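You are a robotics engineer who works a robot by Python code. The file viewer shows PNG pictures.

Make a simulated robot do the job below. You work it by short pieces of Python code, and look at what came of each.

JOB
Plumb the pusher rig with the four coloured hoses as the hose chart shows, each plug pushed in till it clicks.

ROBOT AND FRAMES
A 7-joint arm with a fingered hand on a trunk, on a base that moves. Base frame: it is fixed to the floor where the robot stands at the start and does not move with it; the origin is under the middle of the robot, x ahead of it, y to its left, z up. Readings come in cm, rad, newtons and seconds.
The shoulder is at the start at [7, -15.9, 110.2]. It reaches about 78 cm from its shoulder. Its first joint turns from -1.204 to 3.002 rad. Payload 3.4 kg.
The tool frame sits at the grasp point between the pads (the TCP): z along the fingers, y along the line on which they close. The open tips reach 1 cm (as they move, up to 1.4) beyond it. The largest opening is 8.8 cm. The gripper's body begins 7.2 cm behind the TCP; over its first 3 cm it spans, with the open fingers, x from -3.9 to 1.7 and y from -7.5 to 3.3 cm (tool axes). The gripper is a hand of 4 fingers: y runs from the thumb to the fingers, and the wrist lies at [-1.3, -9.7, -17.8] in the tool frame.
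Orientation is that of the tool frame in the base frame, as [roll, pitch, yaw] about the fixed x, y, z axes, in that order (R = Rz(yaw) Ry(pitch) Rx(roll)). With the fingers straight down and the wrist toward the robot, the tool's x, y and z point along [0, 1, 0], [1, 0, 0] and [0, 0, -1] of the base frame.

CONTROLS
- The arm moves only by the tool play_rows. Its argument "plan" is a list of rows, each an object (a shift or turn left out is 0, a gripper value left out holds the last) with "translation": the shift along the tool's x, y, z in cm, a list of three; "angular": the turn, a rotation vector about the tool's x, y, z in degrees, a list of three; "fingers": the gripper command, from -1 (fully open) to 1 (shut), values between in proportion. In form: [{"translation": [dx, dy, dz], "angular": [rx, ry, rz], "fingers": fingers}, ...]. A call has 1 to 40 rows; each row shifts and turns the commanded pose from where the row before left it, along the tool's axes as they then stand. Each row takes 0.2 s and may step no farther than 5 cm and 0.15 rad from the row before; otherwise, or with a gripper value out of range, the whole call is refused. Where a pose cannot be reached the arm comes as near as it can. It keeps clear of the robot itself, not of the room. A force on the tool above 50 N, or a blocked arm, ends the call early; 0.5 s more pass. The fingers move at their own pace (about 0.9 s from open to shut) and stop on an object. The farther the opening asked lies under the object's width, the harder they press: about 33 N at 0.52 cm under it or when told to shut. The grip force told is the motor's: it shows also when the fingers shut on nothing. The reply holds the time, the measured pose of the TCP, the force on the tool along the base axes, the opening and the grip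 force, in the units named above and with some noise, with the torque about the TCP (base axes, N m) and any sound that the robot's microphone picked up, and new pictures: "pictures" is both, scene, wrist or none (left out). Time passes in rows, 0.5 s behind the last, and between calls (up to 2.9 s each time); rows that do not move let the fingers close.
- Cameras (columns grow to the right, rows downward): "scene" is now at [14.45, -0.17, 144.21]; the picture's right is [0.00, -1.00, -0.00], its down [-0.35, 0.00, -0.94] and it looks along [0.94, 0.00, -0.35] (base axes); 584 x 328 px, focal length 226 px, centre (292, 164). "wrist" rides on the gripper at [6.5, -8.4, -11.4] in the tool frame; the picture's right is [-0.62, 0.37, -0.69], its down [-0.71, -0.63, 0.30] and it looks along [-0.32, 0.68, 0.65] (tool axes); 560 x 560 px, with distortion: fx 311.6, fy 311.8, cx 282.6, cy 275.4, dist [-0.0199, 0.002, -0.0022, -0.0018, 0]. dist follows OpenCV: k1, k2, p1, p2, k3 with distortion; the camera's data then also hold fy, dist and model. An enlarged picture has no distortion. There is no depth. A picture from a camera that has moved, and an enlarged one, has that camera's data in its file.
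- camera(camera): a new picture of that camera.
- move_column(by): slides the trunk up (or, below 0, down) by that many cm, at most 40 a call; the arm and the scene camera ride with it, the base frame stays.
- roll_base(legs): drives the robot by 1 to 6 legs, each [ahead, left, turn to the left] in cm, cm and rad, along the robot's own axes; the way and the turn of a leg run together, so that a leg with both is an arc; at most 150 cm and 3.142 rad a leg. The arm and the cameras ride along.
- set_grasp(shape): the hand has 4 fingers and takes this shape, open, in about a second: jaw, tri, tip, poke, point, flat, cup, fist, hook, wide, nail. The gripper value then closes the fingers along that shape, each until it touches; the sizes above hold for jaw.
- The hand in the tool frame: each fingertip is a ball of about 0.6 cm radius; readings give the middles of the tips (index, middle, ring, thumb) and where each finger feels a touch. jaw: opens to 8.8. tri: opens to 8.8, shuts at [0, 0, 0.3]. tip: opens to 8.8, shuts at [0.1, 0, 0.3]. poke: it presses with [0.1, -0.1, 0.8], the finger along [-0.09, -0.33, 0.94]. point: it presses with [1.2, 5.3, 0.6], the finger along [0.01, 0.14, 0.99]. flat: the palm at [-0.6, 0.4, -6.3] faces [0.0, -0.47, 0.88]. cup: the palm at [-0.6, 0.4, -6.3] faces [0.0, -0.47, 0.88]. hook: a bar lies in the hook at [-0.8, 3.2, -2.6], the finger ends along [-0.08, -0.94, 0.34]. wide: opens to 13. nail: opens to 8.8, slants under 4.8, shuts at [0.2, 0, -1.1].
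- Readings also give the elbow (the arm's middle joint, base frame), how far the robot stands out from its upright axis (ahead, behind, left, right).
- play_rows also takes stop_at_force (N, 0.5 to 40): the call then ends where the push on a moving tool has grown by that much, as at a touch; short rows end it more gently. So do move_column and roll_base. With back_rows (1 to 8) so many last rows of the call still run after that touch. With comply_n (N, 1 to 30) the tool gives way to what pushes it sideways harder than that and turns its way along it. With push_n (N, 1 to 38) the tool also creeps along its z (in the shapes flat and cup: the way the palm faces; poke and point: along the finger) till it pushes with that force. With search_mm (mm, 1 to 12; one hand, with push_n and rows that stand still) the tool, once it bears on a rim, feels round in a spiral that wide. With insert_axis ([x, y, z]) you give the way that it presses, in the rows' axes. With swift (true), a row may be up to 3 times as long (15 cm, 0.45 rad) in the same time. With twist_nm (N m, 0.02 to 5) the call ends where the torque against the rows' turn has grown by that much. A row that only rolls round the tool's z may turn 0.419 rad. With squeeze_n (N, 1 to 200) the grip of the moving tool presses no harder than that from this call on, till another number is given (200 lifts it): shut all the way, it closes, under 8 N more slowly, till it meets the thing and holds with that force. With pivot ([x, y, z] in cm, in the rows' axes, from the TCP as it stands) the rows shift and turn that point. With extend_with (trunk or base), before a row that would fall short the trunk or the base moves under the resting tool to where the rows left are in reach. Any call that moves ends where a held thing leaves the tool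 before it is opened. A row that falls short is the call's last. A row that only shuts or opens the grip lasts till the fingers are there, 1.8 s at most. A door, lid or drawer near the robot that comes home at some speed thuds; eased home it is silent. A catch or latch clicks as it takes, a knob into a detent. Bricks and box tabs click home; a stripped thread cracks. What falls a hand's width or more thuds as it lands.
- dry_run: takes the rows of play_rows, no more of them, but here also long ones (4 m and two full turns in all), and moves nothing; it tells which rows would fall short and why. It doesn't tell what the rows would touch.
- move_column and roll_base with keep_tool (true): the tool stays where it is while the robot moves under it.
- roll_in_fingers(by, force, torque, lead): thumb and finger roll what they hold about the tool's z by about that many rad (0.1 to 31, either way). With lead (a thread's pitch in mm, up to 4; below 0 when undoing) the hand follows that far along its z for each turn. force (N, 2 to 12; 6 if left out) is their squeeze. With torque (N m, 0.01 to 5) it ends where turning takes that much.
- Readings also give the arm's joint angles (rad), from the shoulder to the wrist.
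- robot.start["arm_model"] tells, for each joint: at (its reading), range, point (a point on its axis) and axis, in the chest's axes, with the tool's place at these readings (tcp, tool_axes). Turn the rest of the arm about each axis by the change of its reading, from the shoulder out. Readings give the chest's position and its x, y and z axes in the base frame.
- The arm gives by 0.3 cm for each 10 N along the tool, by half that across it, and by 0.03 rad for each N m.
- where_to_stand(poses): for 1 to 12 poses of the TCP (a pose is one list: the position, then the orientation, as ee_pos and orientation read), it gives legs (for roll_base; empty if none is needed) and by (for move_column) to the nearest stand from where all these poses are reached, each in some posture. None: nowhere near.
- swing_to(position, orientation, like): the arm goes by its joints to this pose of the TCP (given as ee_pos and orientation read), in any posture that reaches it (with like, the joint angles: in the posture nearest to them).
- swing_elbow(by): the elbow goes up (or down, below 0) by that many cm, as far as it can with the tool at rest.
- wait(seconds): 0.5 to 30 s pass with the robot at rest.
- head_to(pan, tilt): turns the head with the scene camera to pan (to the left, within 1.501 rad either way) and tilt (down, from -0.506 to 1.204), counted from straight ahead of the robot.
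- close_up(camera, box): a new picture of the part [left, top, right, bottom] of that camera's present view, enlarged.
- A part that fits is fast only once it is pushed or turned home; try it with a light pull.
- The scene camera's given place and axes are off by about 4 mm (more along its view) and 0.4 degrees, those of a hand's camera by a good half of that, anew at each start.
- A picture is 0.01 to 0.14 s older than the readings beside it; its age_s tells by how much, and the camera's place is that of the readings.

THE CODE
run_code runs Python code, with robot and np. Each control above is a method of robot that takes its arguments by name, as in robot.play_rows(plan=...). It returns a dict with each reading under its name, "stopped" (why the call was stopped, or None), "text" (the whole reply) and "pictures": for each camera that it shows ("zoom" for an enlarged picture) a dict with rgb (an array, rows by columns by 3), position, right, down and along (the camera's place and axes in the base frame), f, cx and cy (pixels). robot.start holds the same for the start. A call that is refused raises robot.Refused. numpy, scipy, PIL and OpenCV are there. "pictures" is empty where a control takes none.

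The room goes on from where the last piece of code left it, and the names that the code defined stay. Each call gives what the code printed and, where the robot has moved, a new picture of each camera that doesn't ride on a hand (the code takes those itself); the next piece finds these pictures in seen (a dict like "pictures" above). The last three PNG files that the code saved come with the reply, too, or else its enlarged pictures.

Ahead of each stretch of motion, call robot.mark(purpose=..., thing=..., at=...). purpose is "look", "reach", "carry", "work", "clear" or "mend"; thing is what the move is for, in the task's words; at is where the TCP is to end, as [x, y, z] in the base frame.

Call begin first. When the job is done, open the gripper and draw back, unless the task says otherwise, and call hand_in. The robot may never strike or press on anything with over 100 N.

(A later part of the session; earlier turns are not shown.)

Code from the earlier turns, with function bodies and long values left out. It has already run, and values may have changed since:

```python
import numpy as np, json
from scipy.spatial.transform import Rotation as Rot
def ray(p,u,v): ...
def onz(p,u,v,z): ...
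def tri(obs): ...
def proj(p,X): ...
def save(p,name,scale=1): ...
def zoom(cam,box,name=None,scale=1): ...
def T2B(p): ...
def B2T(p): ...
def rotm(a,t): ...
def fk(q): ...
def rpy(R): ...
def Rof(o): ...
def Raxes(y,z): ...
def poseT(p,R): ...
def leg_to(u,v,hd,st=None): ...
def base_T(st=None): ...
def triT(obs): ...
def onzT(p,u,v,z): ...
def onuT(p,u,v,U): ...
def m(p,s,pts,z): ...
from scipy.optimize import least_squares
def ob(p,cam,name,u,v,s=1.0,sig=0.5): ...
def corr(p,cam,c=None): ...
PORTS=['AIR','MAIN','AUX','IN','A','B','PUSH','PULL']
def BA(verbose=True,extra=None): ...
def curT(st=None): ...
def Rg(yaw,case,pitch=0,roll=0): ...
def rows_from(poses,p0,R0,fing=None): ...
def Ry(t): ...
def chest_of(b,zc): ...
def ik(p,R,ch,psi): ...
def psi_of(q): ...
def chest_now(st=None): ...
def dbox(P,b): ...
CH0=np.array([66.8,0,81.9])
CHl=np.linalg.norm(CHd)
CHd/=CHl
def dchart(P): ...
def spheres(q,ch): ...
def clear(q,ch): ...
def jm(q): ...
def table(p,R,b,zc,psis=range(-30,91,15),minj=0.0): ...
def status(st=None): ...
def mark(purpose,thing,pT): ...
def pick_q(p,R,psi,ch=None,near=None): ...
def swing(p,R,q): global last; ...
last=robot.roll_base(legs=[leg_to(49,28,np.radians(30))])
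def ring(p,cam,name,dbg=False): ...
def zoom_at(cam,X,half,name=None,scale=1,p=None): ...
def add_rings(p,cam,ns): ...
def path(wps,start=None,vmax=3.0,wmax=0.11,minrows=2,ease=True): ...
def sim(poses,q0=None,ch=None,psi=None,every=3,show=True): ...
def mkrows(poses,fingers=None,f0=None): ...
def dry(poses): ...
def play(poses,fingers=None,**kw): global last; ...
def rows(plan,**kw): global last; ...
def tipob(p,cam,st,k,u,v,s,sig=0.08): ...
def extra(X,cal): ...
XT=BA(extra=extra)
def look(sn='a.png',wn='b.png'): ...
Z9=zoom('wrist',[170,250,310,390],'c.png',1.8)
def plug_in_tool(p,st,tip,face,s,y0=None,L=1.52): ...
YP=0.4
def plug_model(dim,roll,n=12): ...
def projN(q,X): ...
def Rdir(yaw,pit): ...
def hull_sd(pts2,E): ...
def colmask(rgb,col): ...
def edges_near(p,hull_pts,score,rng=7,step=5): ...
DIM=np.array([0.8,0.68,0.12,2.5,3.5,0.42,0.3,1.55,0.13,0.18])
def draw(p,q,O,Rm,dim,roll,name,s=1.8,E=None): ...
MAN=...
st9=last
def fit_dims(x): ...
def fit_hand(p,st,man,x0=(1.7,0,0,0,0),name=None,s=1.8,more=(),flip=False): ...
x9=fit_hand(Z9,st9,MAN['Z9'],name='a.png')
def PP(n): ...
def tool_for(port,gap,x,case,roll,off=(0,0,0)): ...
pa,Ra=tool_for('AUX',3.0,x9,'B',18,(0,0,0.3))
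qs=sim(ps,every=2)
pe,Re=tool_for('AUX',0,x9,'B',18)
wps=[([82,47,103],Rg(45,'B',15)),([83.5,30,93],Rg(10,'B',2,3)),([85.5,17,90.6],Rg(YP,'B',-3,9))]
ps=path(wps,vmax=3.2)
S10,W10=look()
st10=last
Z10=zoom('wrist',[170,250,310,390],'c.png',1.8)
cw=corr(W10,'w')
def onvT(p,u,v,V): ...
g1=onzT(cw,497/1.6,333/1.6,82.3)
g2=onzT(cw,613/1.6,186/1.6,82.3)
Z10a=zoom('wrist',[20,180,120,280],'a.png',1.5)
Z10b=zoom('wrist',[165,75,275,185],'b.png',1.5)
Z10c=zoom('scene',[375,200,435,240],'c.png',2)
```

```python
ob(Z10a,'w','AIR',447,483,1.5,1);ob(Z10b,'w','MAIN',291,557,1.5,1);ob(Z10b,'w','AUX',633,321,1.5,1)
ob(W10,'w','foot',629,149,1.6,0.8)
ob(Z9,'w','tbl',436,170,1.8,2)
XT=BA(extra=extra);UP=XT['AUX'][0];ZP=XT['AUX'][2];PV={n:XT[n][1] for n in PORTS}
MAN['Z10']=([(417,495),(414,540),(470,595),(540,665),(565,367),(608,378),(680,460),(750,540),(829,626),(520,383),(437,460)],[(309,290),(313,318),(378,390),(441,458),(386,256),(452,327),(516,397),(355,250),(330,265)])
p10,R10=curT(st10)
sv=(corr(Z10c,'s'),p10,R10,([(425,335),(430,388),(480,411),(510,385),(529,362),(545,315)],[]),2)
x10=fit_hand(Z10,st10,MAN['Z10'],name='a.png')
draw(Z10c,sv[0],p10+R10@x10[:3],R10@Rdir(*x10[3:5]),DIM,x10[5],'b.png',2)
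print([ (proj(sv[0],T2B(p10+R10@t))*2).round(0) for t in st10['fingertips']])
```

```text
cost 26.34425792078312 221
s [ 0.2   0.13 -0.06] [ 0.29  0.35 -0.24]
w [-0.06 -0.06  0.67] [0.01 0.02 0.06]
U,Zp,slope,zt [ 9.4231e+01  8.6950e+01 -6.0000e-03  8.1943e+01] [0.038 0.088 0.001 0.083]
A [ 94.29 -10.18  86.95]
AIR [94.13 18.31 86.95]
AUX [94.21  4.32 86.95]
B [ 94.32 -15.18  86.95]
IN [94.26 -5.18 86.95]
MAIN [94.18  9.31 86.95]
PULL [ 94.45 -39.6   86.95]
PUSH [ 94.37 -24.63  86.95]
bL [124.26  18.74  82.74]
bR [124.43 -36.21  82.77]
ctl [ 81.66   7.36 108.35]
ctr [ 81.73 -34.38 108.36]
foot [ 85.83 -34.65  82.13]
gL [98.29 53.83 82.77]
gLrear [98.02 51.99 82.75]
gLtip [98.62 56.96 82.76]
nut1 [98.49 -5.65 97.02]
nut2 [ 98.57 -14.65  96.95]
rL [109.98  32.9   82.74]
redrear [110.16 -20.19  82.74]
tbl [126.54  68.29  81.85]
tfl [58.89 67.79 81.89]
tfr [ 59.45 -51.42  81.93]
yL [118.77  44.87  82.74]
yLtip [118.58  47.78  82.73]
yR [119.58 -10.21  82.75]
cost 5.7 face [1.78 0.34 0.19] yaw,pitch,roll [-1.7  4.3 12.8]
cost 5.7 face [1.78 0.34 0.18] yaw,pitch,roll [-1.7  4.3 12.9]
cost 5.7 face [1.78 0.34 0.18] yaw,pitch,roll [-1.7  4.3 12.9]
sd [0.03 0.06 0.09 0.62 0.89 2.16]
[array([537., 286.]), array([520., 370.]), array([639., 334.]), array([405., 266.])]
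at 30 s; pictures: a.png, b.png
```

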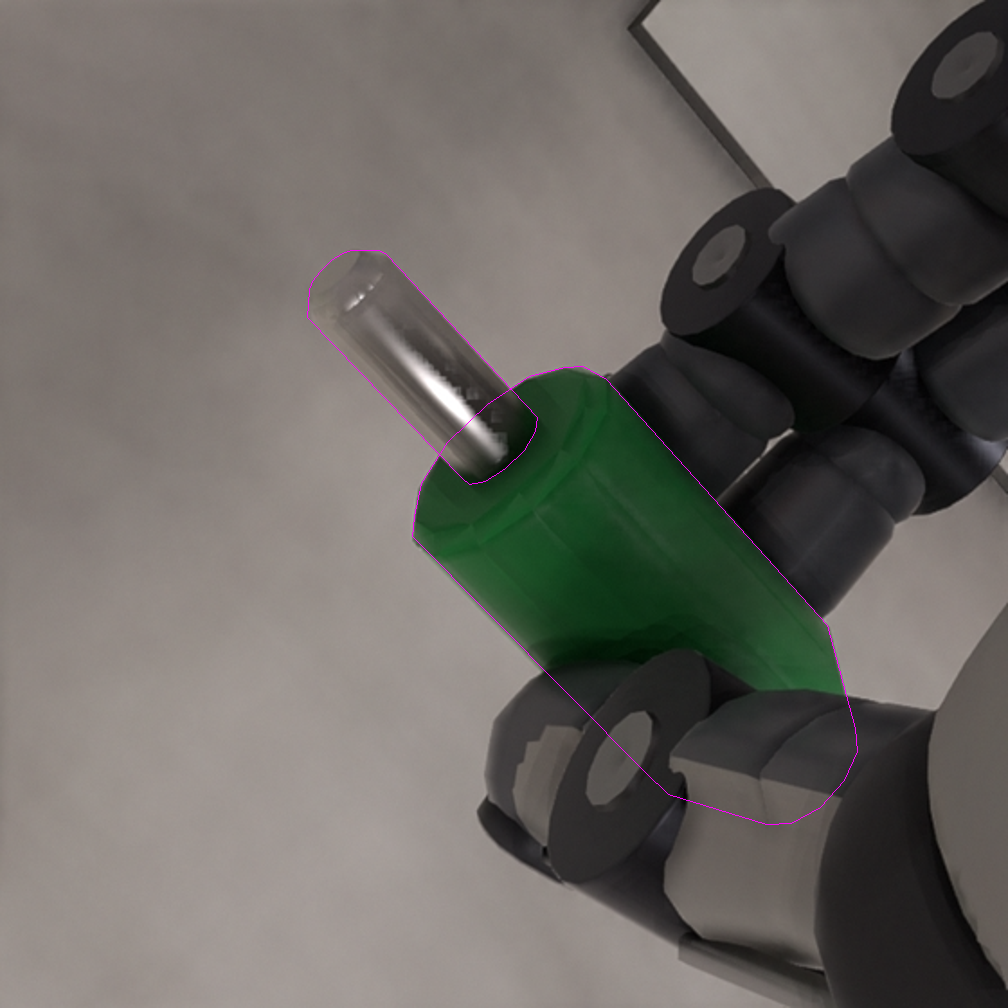

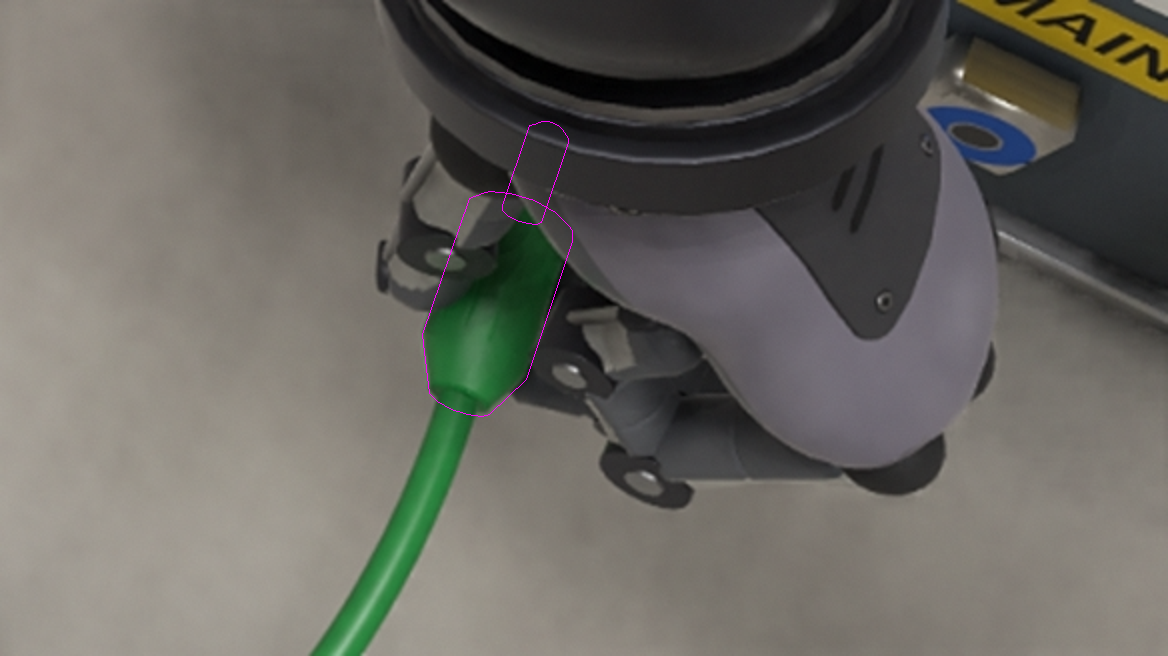

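```python
x10=fit_hand(Z10,st10,MAN['Z10'],more=[sv])
print(ring(Z10c,'s','MAIN'))
def dchart(P):
    Q=P-CH0;s=np.clip(Q@CHd,0,CHl);C=CH0+s[:,None]*CHd;C[:,1]=np.clip(P[:,1],-34.5,7.5);d=np.linalg.norm(P-C,axis=1)
    for gv in (-26.9,-0.9):
        a=np.array([84.8,gv,82]);b=np.array([78.6,gv,102.5]);t=np.clip((P-a)@(b-a)/((b-a)@(b-a)),0,1);d=np.minimum(d,np.linalg.norm(P-a-t[:,None]*(b-a),axis=1))
    return d
pa,Ra=tool_for('AUX',2.6,x10,'B',18);print(pa)
ps=path([([87.6,8.5,88.4],Rg(YP,'B',-4,16)),(pa,Ra)],vmax=2.6);print(len(ps));qs=sim(ps,every=2);d=dry(ps)
play(ps+[ps[-1]])
S11,W11=look('a.png',None);st11=last
Z11=zoom('wrist',[150,200,310,360],'b.png',1.8)
Z11s=zoom_at('scene',[92,4.4,87],20,'c.png',2)
```

```text
cost 10.0 face [1.82 0.25 0.06] yaw,pitch,roll [-2.2  5.3 12.4]
cost 10.0 face [1.83 0.24 0.05] yaw,pitch,roll [-2.3  5.3 12.4]
cost 10.2 face [1.83 0.23 0.03] yaw,pitch,roll [-2.5  5.6 12.4]
sd [0.01 0.02 0.03 0.43 0.59 1.72]
(array([492.04711752,  68.49482631]), array([487.38383713,  67.7098325 ]), 0.7557686893379314)
[89.8064988   4.52607303 87.26097323]
7
   1 [86.1 13.5 89.8] [ 2.48  0.54 -0.31  2.42  1.48  0.64  0.03] psi 13 step 0.11 jm 0.09 chart (6.5, 'hand2') rig (3.5, 'cam')
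   3 [87.4  9.  88.5] [ 2.52  0.62 -0.52  2.33  1.42  0.5  -0.13] psi 8 step 0.1 jm 0.18 chart (4.0, 'fore') rig (2.0, 'cam')
   5 [89.3  5.3 87.5] [ 2.54  0.72 -0.62  2.19  1.58  0.47 -0.43] psi 7 step 0.15 jm 0.32 chart (3.6, 'fore') rig (2.2, 'cam')
   6 [89.8  4.5 87.3] [ 2.56  0.75 -0.63  2.15  1.63  0.48 -0.51] psi 8 step 0.08 jm 0.36 chart (4.0, 'fore') rig (2.0, 'cam')
  worst {'chart': (3.3, 'fore', 4), 'rig': (2.0, 'cam', 3), 'wall': (29.3, 'cam', 6), 'head': (13.4, 'upper', 0), 'chest': (12.3, 'upper', 0)} max step 0.15 min jm 0.08
dry: every row is in reach
t 33.3 stopped None TCP [89.87  4.51 87.18] x [ 0.995 -0.003 -0.104] z [-0.098  0.303 -0.948]
 F(T) [-0.4  0.1  0.7] M [ 0.03  0.02 -0.03] open 0.9 grip 18.0 tips [[0.73, 1.0, 0.36], [-0.86, 1.15, 0.22], [-2.21, -0.38, -5.53], [0.13, -1.11, 0.16]]
 q [ 2.531  0.724 -0.628  2.149  1.669  0.456 -0.524] psi 6.4 base [48.6  27.86  0.52] chest z 121.11 {'chart': (4.2, 'fore'), 'rig': (2.0, 'cam'), 'wall': (29.2, 'cam'), 'head': (14.0, 'upper'), 'chest': (13.9, 'upper')}
  * touch : [[0.8, 0.9, 0.43], [-0.84, 0.7, 0.32], None, [0.0, -0.73, 0.12]]
  * joints allow a turn about the tool's z of : [2.269, -0.175]
at 34 s; pictures: scene, a.png, b.png, c.png
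```

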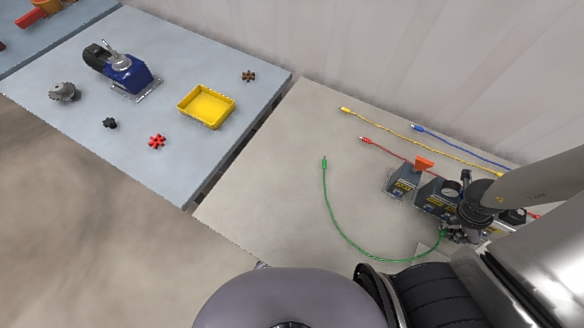

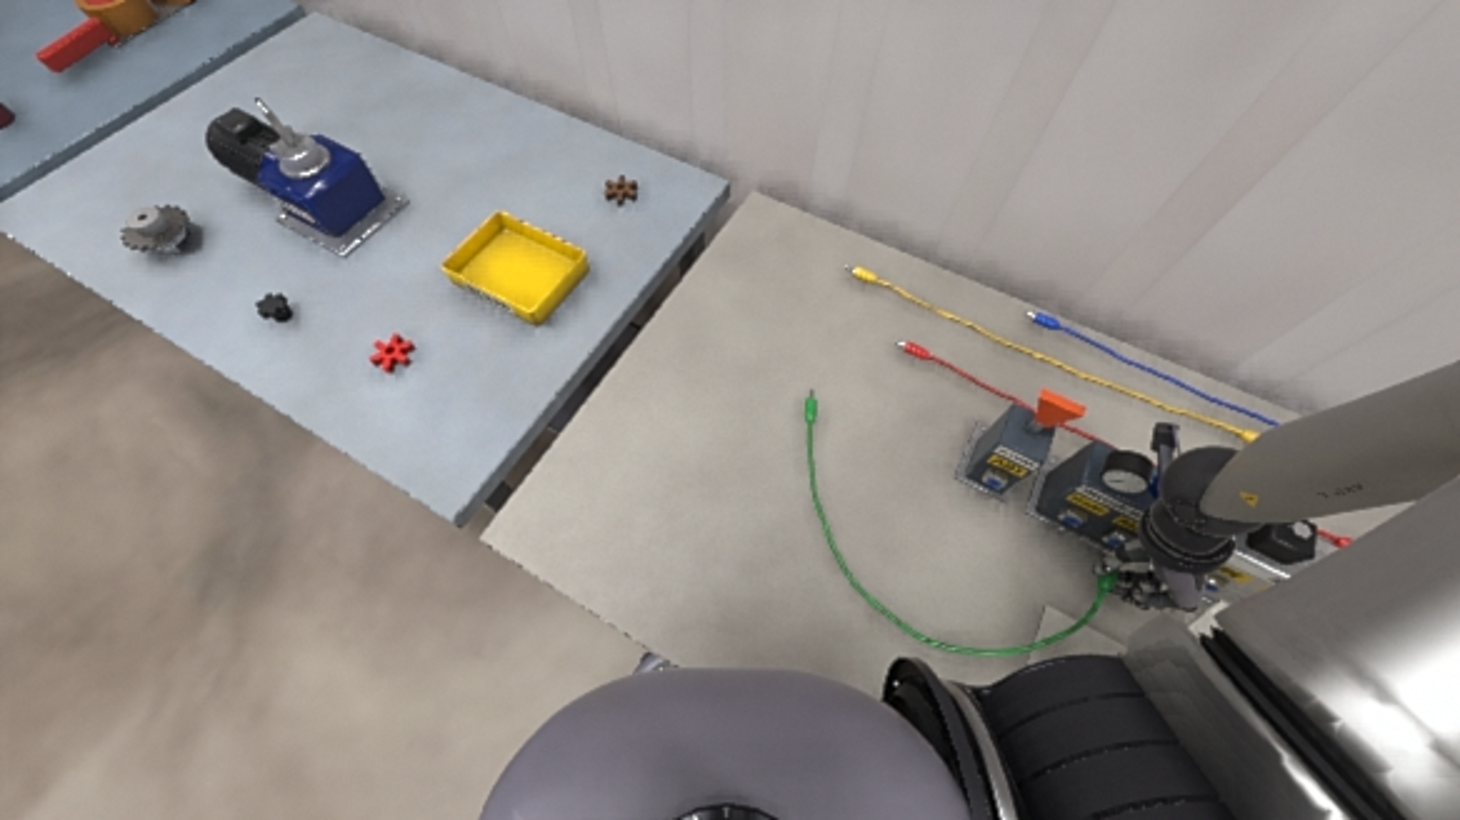

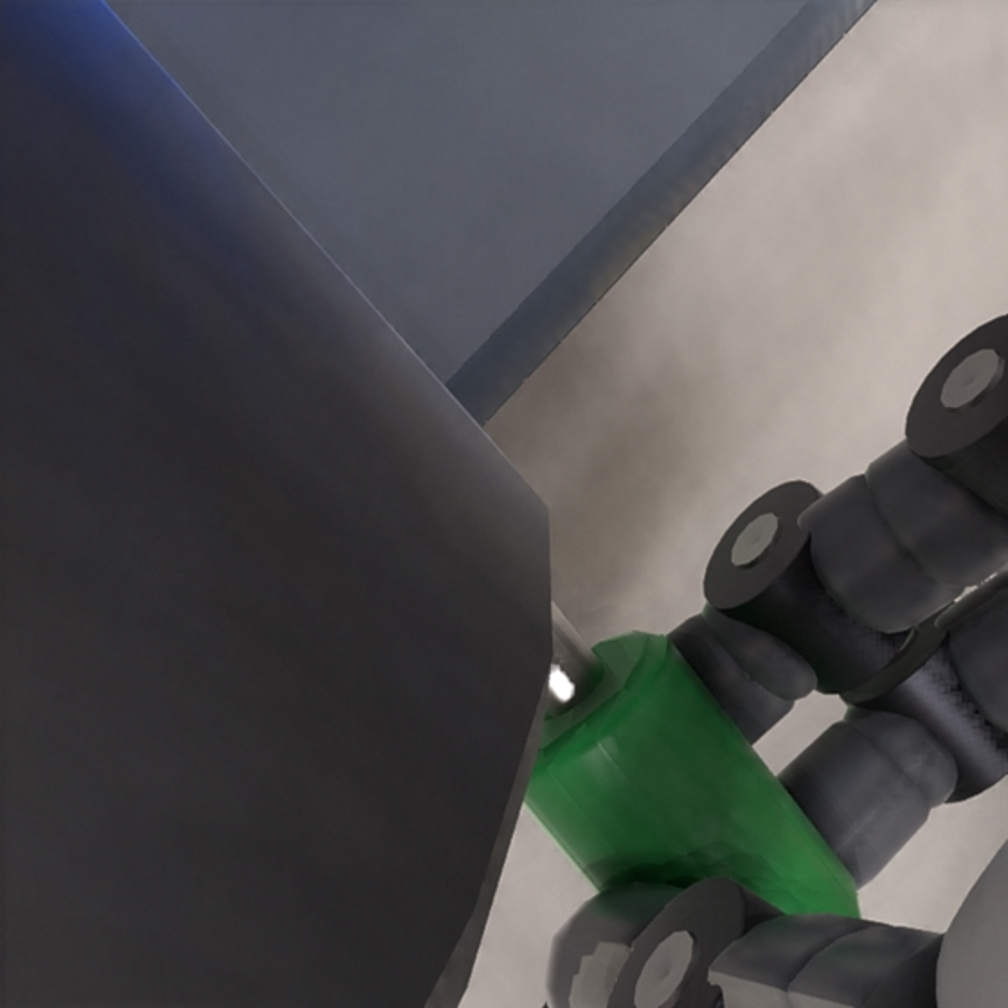

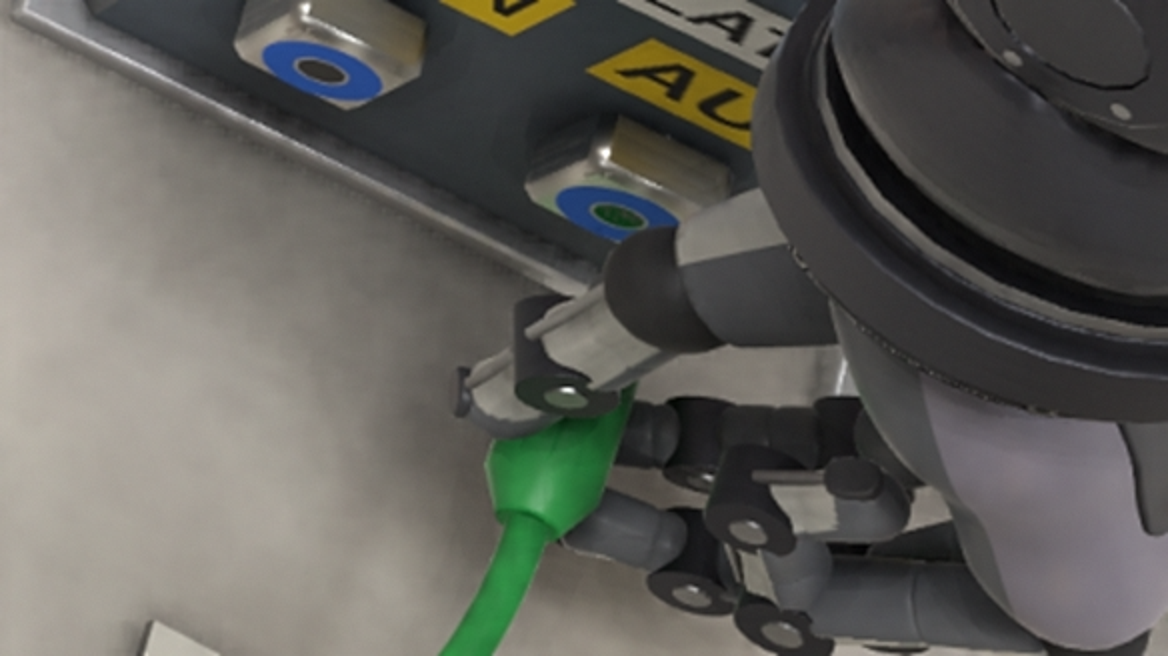

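```python
def anchored(p,cam,obs):
    """camera with its picture centre shifted so that known ports land where they are seen"""
    q=corr(p,cam);d=np.mean([np.array(uv)-proj(q,T2B(PP(n))) for n,uv in obs],axis=0);print('anchor shift px',d.round(1),'cm',(d*np.linalg.norm(T2B(PP(obs[0][0]))-q['position'])/q['f']).round(2))
    q['cx']+=d[0];q['cy']+=d[1];return q
qs_=anchored(Z11s,'s',[('MAIN',(322/2,71/2)),('AUX',(619/2,215/2))])
p11,R11=curT(st11)
MAN['Z11']=([(593,648),(635,631),(668,637),(730,720),(790,803),(857,892),(527,803),(562,847),(599,890)],[(553,602),(575,630)])
sv=(qs_,p11,R11,([(485,465),(495,515),(551,542),(575,525),(598,500),(617,450),(633,390),(493,440)],[]),2)
x11=fit_hand(Z11,st11,MAN['Z11'],more=[sv],name='a.png')
draw(Z11s,qs_,p11+R11@x11[:3],R11@Rdir(*x11[3:5]),DIM,x11[5],'b.png',2)
def pin_now(x,case,st=None):
    pp,R=curT(st);F=Rot.from_euler('z',np.pi).as_matrix() if case=='A' else np.eye(3)
    O=pp+R@F@x[:3];d=R@F@Rdir(x[3],x[4])[:,0];return O,d,O+1.6*d
O,d,t=pin_now(x11,'B');print(O.round(2),d.round(3),'tip-port',(t-PP('AUX')).round(2))
```

```text
anchor shift px [ 0.7 -0.6] cm [ 0.03 -0.02]
cost 7.3 face [1.73 0.44 0.26] yaw,pitch,roll [6.4 0.  7.6]
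cost 7.3 face [1.73 0.44 0.26] yaw,pitch,roll [6.4 0.  7.6]
cost 7.3 face [1.73 0.44 0.26] yaw,pitch,roll [6.4 0.  7.6]
sd [0.02 0.06 0.07 1.35 1.66 2.61]
[91.55  4.16 86.62] [ 0.985 -0.109 -0.137] tip-port [-1.08 -0.34 -0.55]
at 34 s; pictures: a.png, b.png
```

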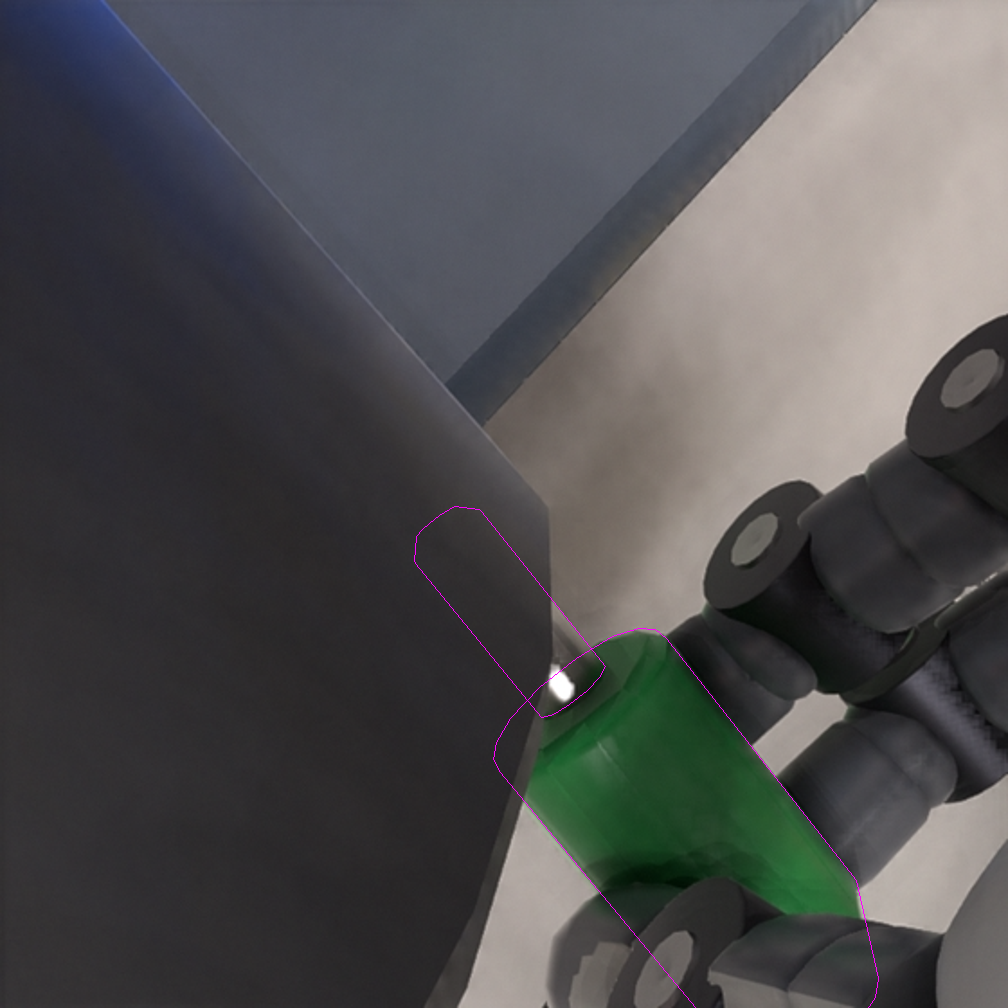

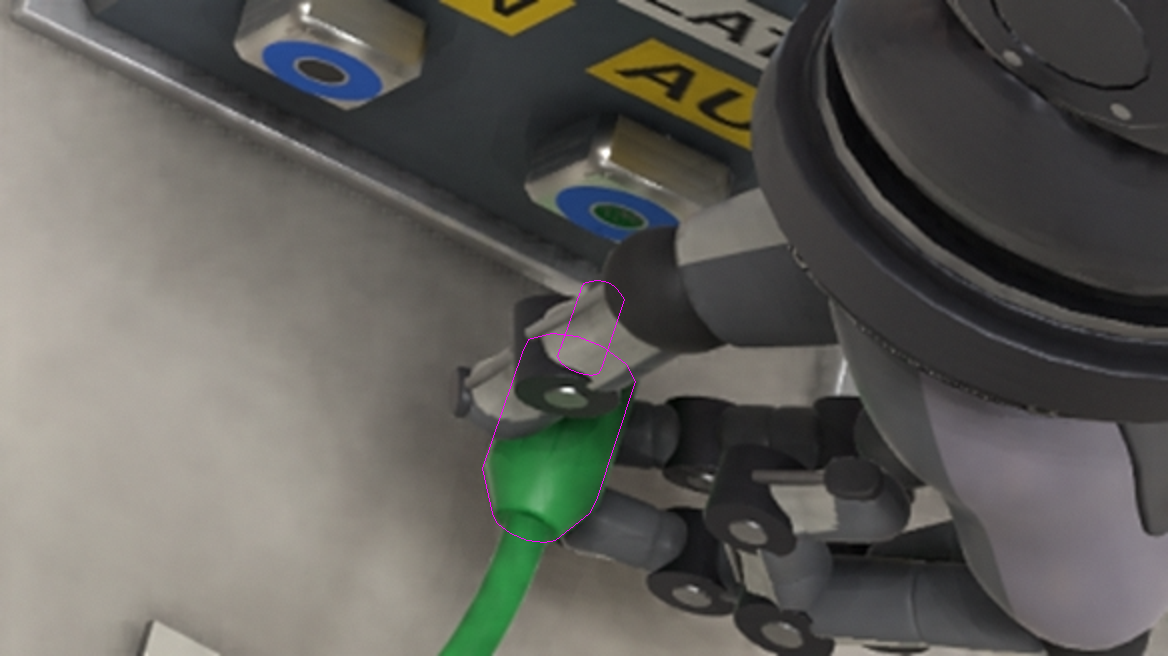

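```python
def fit_hand(p,st,man,x0=(1.7,0,0,0,0),name=None,s=1.8,more=(),flip=False,prior=None,quiet=False):
    pp,R=curT(st);R=R@(Rot.from_euler('z',np.pi).as_matrix() if flip else np.eye(3))
    views=([(corr(p,'w'),pp,R,man,s)] if p is not None else [])+list(more);nv=len(views)
    def f(x):
        r=[]
        for k,(q,p_,R_,mn,ss) in enumerate(views):
            off=x[6+2*k:8+2*k];sc=q['f']/np.linalg.norm(T2B(p_)-q['position'])
            for M,E in zip(plug_model(DIM,x[5]),mn):
                if len(E): r+=list(hull_sd(projN(q,p_+(x[:3]+M@Rdir(x[3],x[4]).T)@R_.T)+off*sc,np.array(E)/ss)/max(1.0,0.015*sc))
            r+=list(off/(0.02 if (k==0 and p is not None) else 0.08))
        d=Rdir(x[3],x[4])[:,0];c=x[:3]-d*x[0]/d[0]
        r+=[c[1]/0.1,(c[2]-0.1)/0.2,x[3]/np.radians(4),x[4]/np.radians(5)]
        if prior: r+=prior(x)
        return np.array(r)
    ss=sorted((least_squares(f,np.r_[x0,ro,np.zeros(2*nv)]) for ro in np.radians([0,8,15,23])),key=lambda s:s.cost)
    b=ss[0];d=Rdir(b.x[3],b.x[4])[:,0]
    print('cost',round(b.cost,1),'face',b.x[:3].round(2),'yaw,pitch,roll',np.degrees(b.x[3:6]).round(1),'tip',(b.x[:3]+1.6*d).round(2),'offs',b.x[6:].round(2))
    print('sd',(np.sqrt(np.diag(np.linalg.pinv(b.jac.T@b.jac)))[:6]*[1,1,1,57,57,57]).round(2))
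    if name: draw(p,views[0][0],pp+R@b.x[:3],R@Rdir(*b.x[3:5]),DIM,b.x[5],name)
    return b.x[:6]
_=fit_hand(Z9,st9,MAN['Z9'])
x10=fit_hand(Z10,st10,MAN['Z10'],more=[(anchored(Z10c,'s',[('MAIN',(975/2,135/2))]),p10,R10,([(425,335),(430,388),(480,411),(510,385),(529,362),(545,315)],[]),2)])
x11=fit_hand(Z11,st11,MAN['Z11'],more=[sv],prior=lambda x:[(x[4]-np.radians(4))/np.radians(1.5)])
print([ (proj(qs_,T2B(p11+R11@t))*2).round(0) for t in st11['fingertips']])
O,d,t=pin_now(x11,'B');print(O.round(2),d.round(3),'tip-port',(t-PP('AUX')).round(2))
```

```text
cost 2.5 face [ 1.73  0.01 -0.14] yaw,pitch,roll [ 1.2  4.7 10.2] tip [ 3.32  0.04 -0.27] offs [0. 0.]
sd [0.03 0.05 0.07 0.82 1.   2.37]
anchor shift px [ 0.4 -0.9] cm [ 0.01 -0.04]
cost 12.2 face [1.81 0.25 0.08] yaw,pitch,roll [-1.9  4.8 12.4] tip [ 3.41  0.2  -0.06] offs [ 0.   -0.01 -0.01  0.  ]
sd [0.03 0.06 0.08 0.75 0.97 2.79]
cost 8.7 face [1.75 0.34 0.13] yaw,pitch,roll [ 4.4  2.9 10.7] tip [3.35 0.46 0.05] offs [-0.   -0.    0.04  0.02]
sd [0.03 0.05 0.07 1.04 1.18 3.46]
[array([590., 434.]), array([588., 522.]), array([844., 504.]), array([494., 389.])]
[91.59  4.23 86.78] [ 0.993 -0.091 -0.079] tip-port [-1.03 -0.24 -0.3 ]
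at 34 s; pictures: none, as the robot has not moved
```

```python
xg=np.array([1.74,0.37,0.17,np.radians(4.8),np.radians(2.2),0])
def gap_now(port,x,case):
    O,d,t=pin_now(x,case);e=O-PP(port);print(' face-port',e.round(2),'dir',d.round(3),'tip lateral',(t-PP(port))[1:].round(2));return -e[0]
mark('work','green plug into REGULATOR AUX',tool_for('AUX',0,xg,'B',18)[0])
ps=path([tool_for('AUX',2.1,xg,'B',18)],vmax=0.5,wmax=0.05,ease=False)
ps+=[tool_for('AUX',g,xg,'B',18) for g in np.arange(1.9,-0.11,-0.2)]
sim(ps,every=4)
play(ps,stop_at_force=4)
gap_now('AUX',xg,'B')
Z12s=zoom_at('scene',[92,4.4,87],20,'c.png',2)
```

```text
3 [90.6  4.4 87.2] [ 2.57  0.75 -0.68  2.19  1.28  0.42 -0.26] psi 7 step 0.01 jm 0.32 chart (2.8, 'fore') rig (2.7, 'cam')
   7 [91.4  4.4 87.2] [ 2.56  0.75 -0.66  2.17  1.34  0.41 -0.31] psi 7 step 0.02 jm 0.35 chart (3.5, 'fore') rig (2.7, 'cam')
   11 [92.2  4.4 87.2] [ 2.54  0.74 -0.64  2.14  1.4   0.4  -0.36] psi 7 step 0.02 jm 0.38 chart (4.2, 'fore') rig (2.1, 'hand9')
   13 [92.5  4.5 87.2] [ 2.53  0.74 -0.63  2.12  1.43  0.4  -0.39] psi 7 step 0.02 jm 0.39 chart (4.6, 'fore') rig (1.8, 'hand9')
  worst {'chart': (2.6, 'fore', 2), 'rig': (1.8, 'hand9', 13), 'wall': (28.3, 'cam', 13), 'head': (14.0, 'upper', 0), 'chest': (13.9, 'upper', 0)} max step 0.14 min jm 0.31
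t 36.3 stopped stopped in row 11: the force on the tool changed by as much as was asked; the commanded pose now lies on the row's line, as far along as the tool got TCP [91.43  4.31 87.36] x [ 0.995  0.094 -0.01 ] z [-0.039  0.313 -0.949]
 F(T) [-2.8 -1.4 -2.3] M [ 0.    0.04 -0.04] open 0.88 grip 18.3 tips [[0.71, 1.05, 0.32], [-0.47, 1.08, 0.27], [-2.21, -0.38, -5.53], [-0.05, -1.02, 0.2]]
 q [ 2.48   0.658 -0.658  2.168  1.367  0.309 -0.271] psi 0.3 base [48.6  27.86  0.52] chest z 121.06 {'chart': (3.6, 'fore'), 'rig': (2.8, 'cam'), 'wall': (29.5, 'cam'), 'head': (14.0, 'upper'), 'chest': (13.6, 'upper')}
  * touch : [[0.74, 0.86, 0.29], [-0.45, 0.78, 0.3], None, [-0.04, -0.68, 0.19]]
  * joints allow a turn about the tool's z of : [0.0, 0.0]
  * stopped in row 11 : the force on the tool changed by as much as was asked; the commanded pose now lies on the row's line, as far along as the tool got
 face-port [-1.02 -0.15  0.11] dir [1.    0.003 0.   ] tip lateral [-0.14  0.11]
at 36 s; pictures: scene, c.png
```

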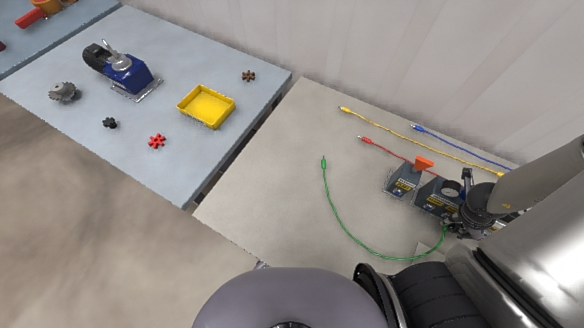

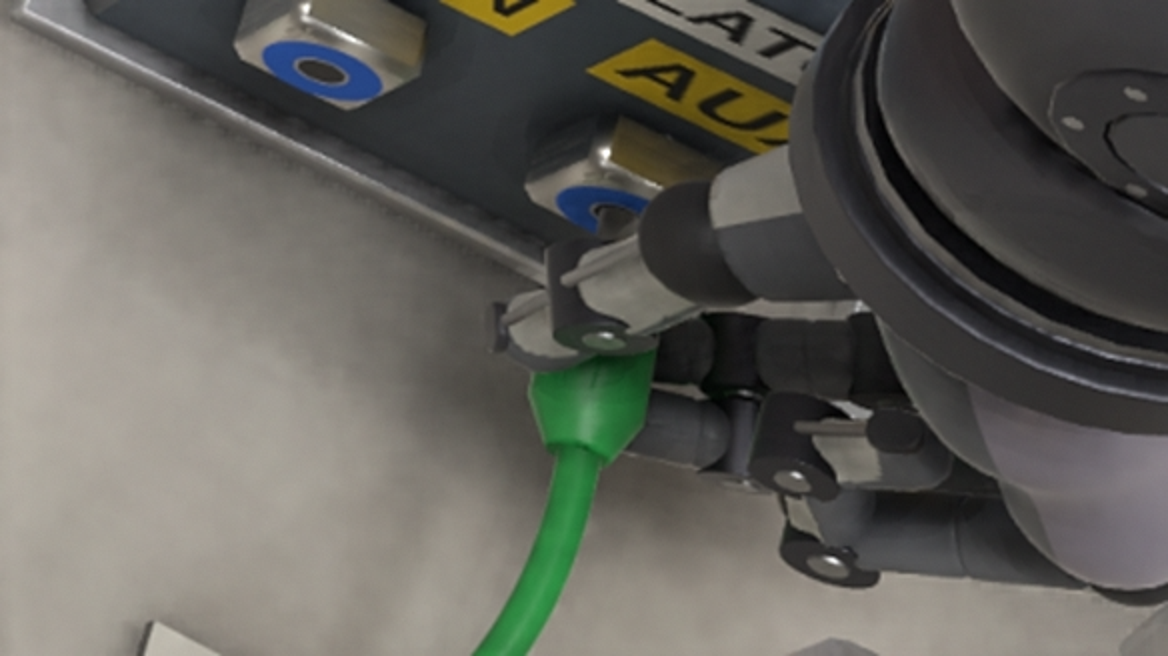

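```python
def draw_axis(p,q,port,gap,name,s=2):
    Rm=Rdir(np.radians(YP),0);draw(p,q,PP(port)-gap*Rm[:,0],Rm,DIM,0.2,name,s)
q12=anchored(Z12s,'s',[('MAIN',(322/2,71/2))])
draw_axis(Z12s,q12,'AUX',1.02,'a.png')
Z12=zoom('wrist',[190,260,330,400]);draw_axis(Z12,corr(Z12,'w'),'AUX',1.02,'b.png',1.5)
```

```text
anchor shift px [ 0.5 -0.6] cm [ 0.02 -0.03]
at 36 s; pictures: a.png, b.png
```

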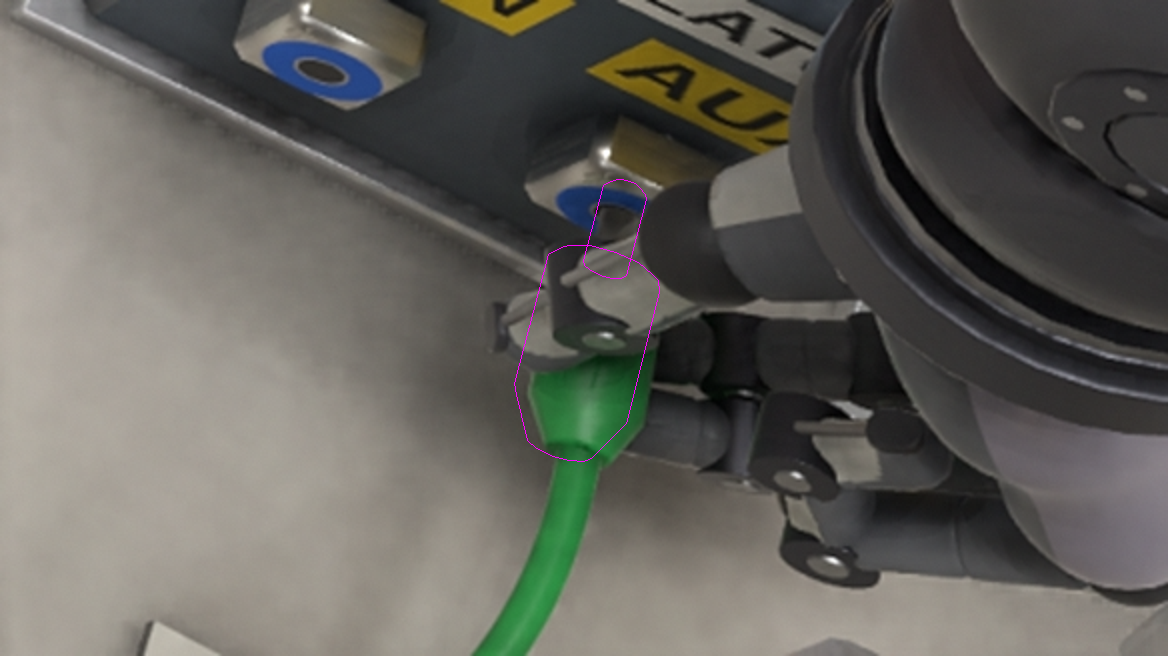

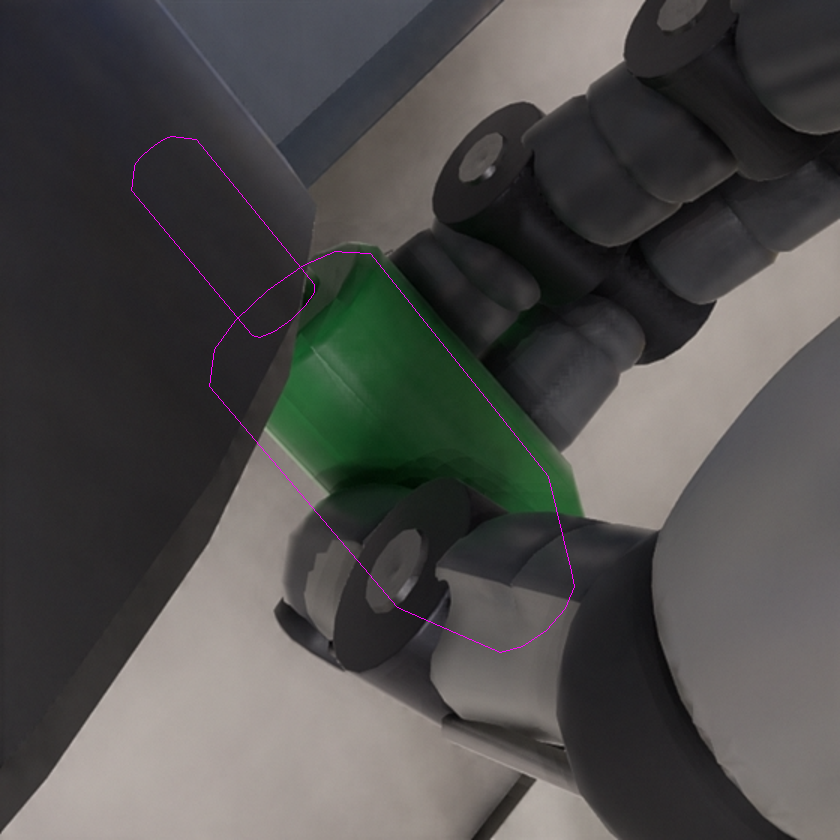

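```python
p0,R0=curT();ax=np.array([np.cos(np.radians(YP)),np.sin(np.radians(YP)),0])
o=np.array([0,0.12,-0.28])
ps=[(p0+o*min(1,(i+1)/2)+ax*0.16*i,R0) for i in range(10)]
play(ps,stop_at_force=18,squeeze_n=24)
gap_now('AUX',xg,'B')
Z13s=zoom_at('scene',[92,4.4,87],20);q13=anchored(Z13s,'s',[('MAIN',(322/2,71/2))]);draw_axis(Z13s,q13,'AUX',0,'a.png')
```

```text
t 38.9 stopped None TCP [92.41  4.36 87.28] x [ 0.995  0.094 -0.013] z [-0.042  0.31  -0.95 ]
 F(T) [-11.8  -1.8  -0.9] M [-0.01  0.01 -0.03] open 0.87 grip 23.7 tips [[0.67, 0.85, 0.37], [-1.14, 0.93, 0.31], [-2.21, -0.38, -5.53], [-0.33, -1.13, 0.14]]
 q [ 2.449  0.649 -0.63   2.121  1.503  0.304 -0.389] psi -0.1 base [48.59 27.86  0.52] chest z 120.98 {'chart': (4.6, 'fore'), 'rig': (1.9, 'hand9'), 'wall': (28.4, 'cam'), 'head': (14.0, 'upper'), 'chest': (13.5, 'upper')}
  * touch : [[0.76, 0.96, 0.27], [-1.19, 0.71, 0.38], None, [-0.25, -0.83, 0.2]]
  * joints allow a turn about the tool's z of : [0.0, 0.0]
 face-port [-0.04 -0.09  0.03] dir [ 1.     0.003 -0.003] tip lateral [-0.09  0.02]
anchor shift px [ 0.5 -0.8] cm [ 0.02 -0.03]
at 39 s; pictures: scene, a.png
```

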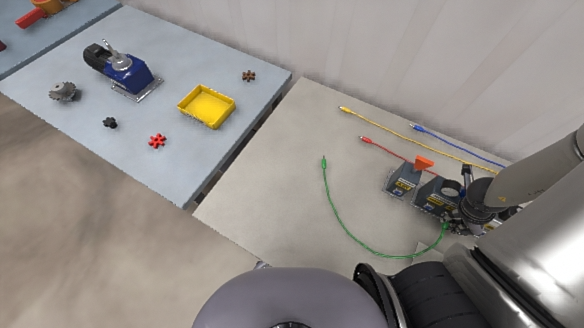

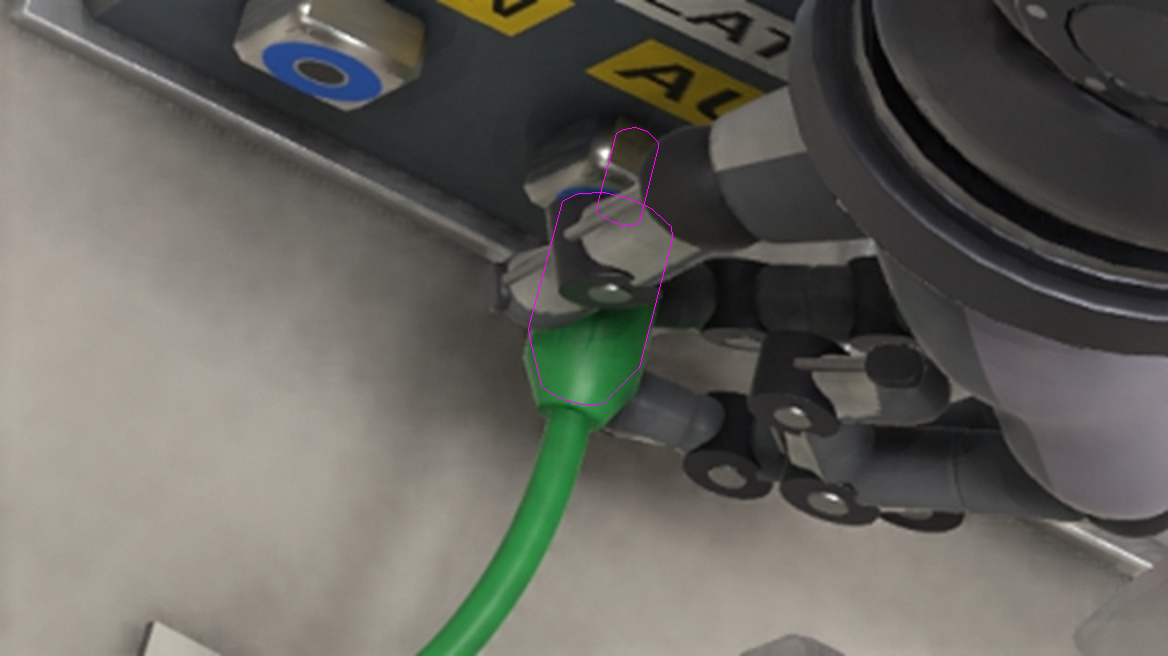

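```python
p0,R0=curT()
ps=[(p0+ax*0.12*(i+1),R0) for i in range(7)]
play(ps,stop_at_force=12,squeeze_n=30)
print(last['text'])
gap_now('AUX',xg,'B')
Z13s=zoom_at('scene',[92,4.4,87],20);q13=anchored(Z13s,'s',[('MAIN',(322/2,71/2))]);draw_axis(Z13s,q13,'AUX',0,'a.png')
```

```text
t 40.9 stopped None TCP [92.97  4.47 87.19] x [ 0.996  0.093 -0.014] z [-0.042  0.31  -0.95 ]
 F(T) [-16.4  -0.9   1.5] M [ 0.03  0.03 -0.03] open 0.79 grip 29.9 tips [[0.35, 0.88, 0.22], [-0.7, 1.06, 0.31], [-2.21, -0.38, -5.53], [-0.33, -1.13, 0.14]]
 q [ 2.443  0.661 -0.616  2.093  1.569  0.318 -0.459] psi 0.7 base [48.59 27.86  0.52] chest z 121.04 {'chart': (5.1, 'fore'), 'rig': (1.5, 'hand9'), 'wall': (27.9, 'cam'), 'head': (14.0, 'upper'), 'chest': (13.5, 'upper')}
  * touch : [[0.25, 0.77, 0.22], [-0.67, 0.81, 0.22], None, [-0.43, -0.79, 0.17]]
  * joints allow a turn about the tool's z of : [2.618, 0.0]
  * heard : snap
time_s: 40.9
ee_pos: [92.08, 13.6, 87.19]
orientation: [-2.824, 0.014, 0.192]
ft_force: [-16.2, -2.5, 1.5]
moment: [0.03, 0.03, -0.03]
opening: 0.79
grip_force: 29.9
shape: tri
fingertips: [[0.35, 0.88, 0.22], [-0.7, 1.06, 0.31], [-2.21, -0.38, -5.53], [-0.33, -1.13, 0.14]]
touch: [[0.25, 0.77, 0.22], [-0.67, 0.81, 0.22], -, [-0.43, -0.79, 0.17]]
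joint angles: [2.443, 0.661, -0.616, 2.093, 1.569, 0.318, -0.459]
elbow: [84.65, 18.36, 135.86]
joints allow a turn about the tool's z of: [2.618, 0.0]
trunk travel left (down, up): [-83.3, 0.7]
robot x, y, heading: [45.61, 32.51, 0.622]
stands out: [36.5, 25.0, 25.9, 48.4]
chest position: [45.76, 33.0, 121.04]
chest axes: [[0.8107, 0.5855, 0.0028], [-0.5855, 0.8107, 0.0], [-0.0023, -0.0016, 1.0]]
head pan, tilt: [0.0, 1.1]
heard: snap
 face-port [ 0.52  0.01 -0.06] dir [ 1.     0.002 -0.004] tip lateral [ 0.01 -0.07]
anchor shift px [ 0.4 -0.8] cm [ 0.02 -0.03]
at 41 s; pictures: scene, a.png
```

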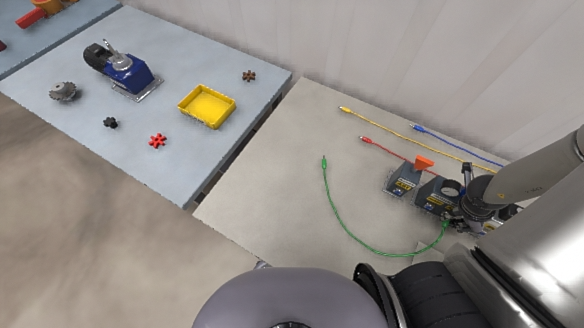

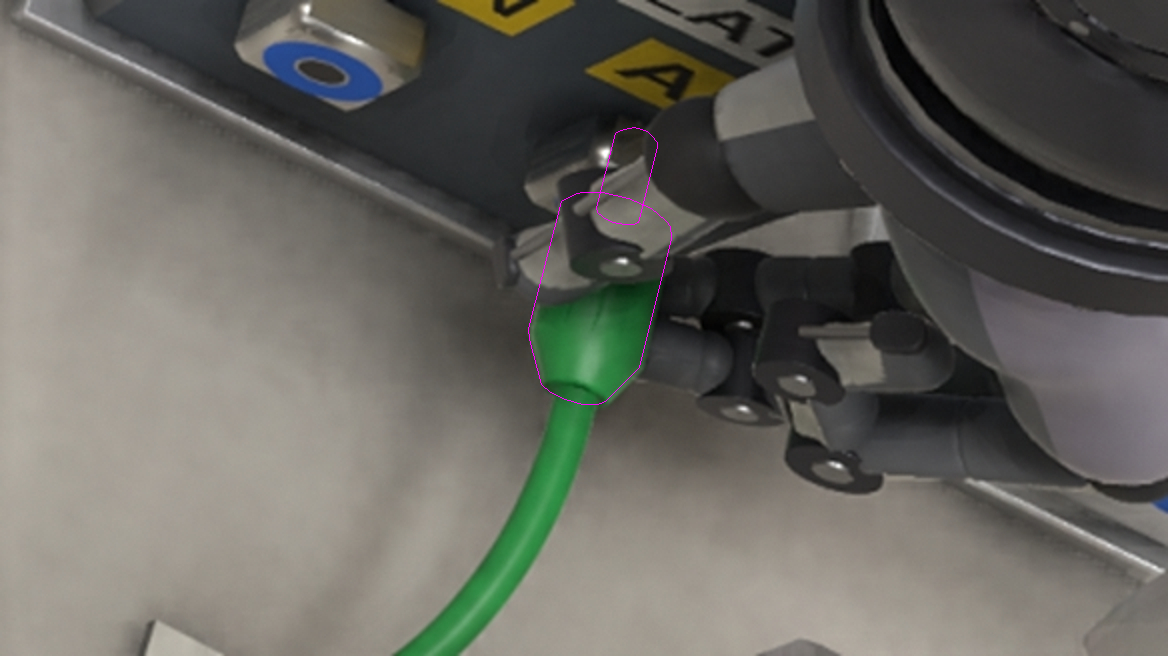

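```python
p0,R0=curT()
ps=[(p0-ax*0.3*(i+1),R0) for i in range(4)];ps+=[ps[-1]]*2
play(ps)
gap_now('AUX',xg,'B')
Z13s=zoom_at('scene',[92,4.4,87],20);q13=anchored(Z13s,'s',[('MAIN',(322/2,71/2))]);draw_axis(Z13s,q13,'AUX',0,'a.png')
Z14=zoom_at('scene',[92,41,82.8],20,'b.png',2)
```

```text
t 42.2 stopped None TCP [92.77  4.55 87.27] x [ 0.995  0.098 -0.007] z [-0.037  0.31  -0.95 ]
 F(T) [ 0.8 -2.9  1.8] M [-0.02  0.    0.07] open 0.81 grip 29.7 tips [[0.45, 0.87, 0.31], [-0.7, 1.06, 0.31], [-2.21, -0.38, -5.53], [0.05, -1.04, 0.18]]
 q [ 2.449  0.644 -0.63   2.128  1.457  0.298 -0.344] psi -0.2 base [48.62 27.86  0.53] chest z 121.04 {'chart': (4.7, 'fore'), 'rig': (1.6, 'hand9'), 'wall': (28.2, 'cam'), 'head': (14.0, 'upper'), 'chest': (13.5, 'upper')}
  * mean force : [-0.48, -2.71, 1.64]
  * touch : [[0.41, 0.92, 0.3], [-0.66, 0.8, 0.3], None, [-0.08, -0.68, 0.2]]
  * joints allow a turn about the tool's z of : [0.0, 0.0]
 face-port [0.32 0.1  0.03] dir [1.    0.007 0.003] tip lateral [0.11 0.03]
anchor shift px [ 0.5 -0.1] cm [ 0.02 -0.01]
at 42 s; pictures: scene, a.png, b.png
```

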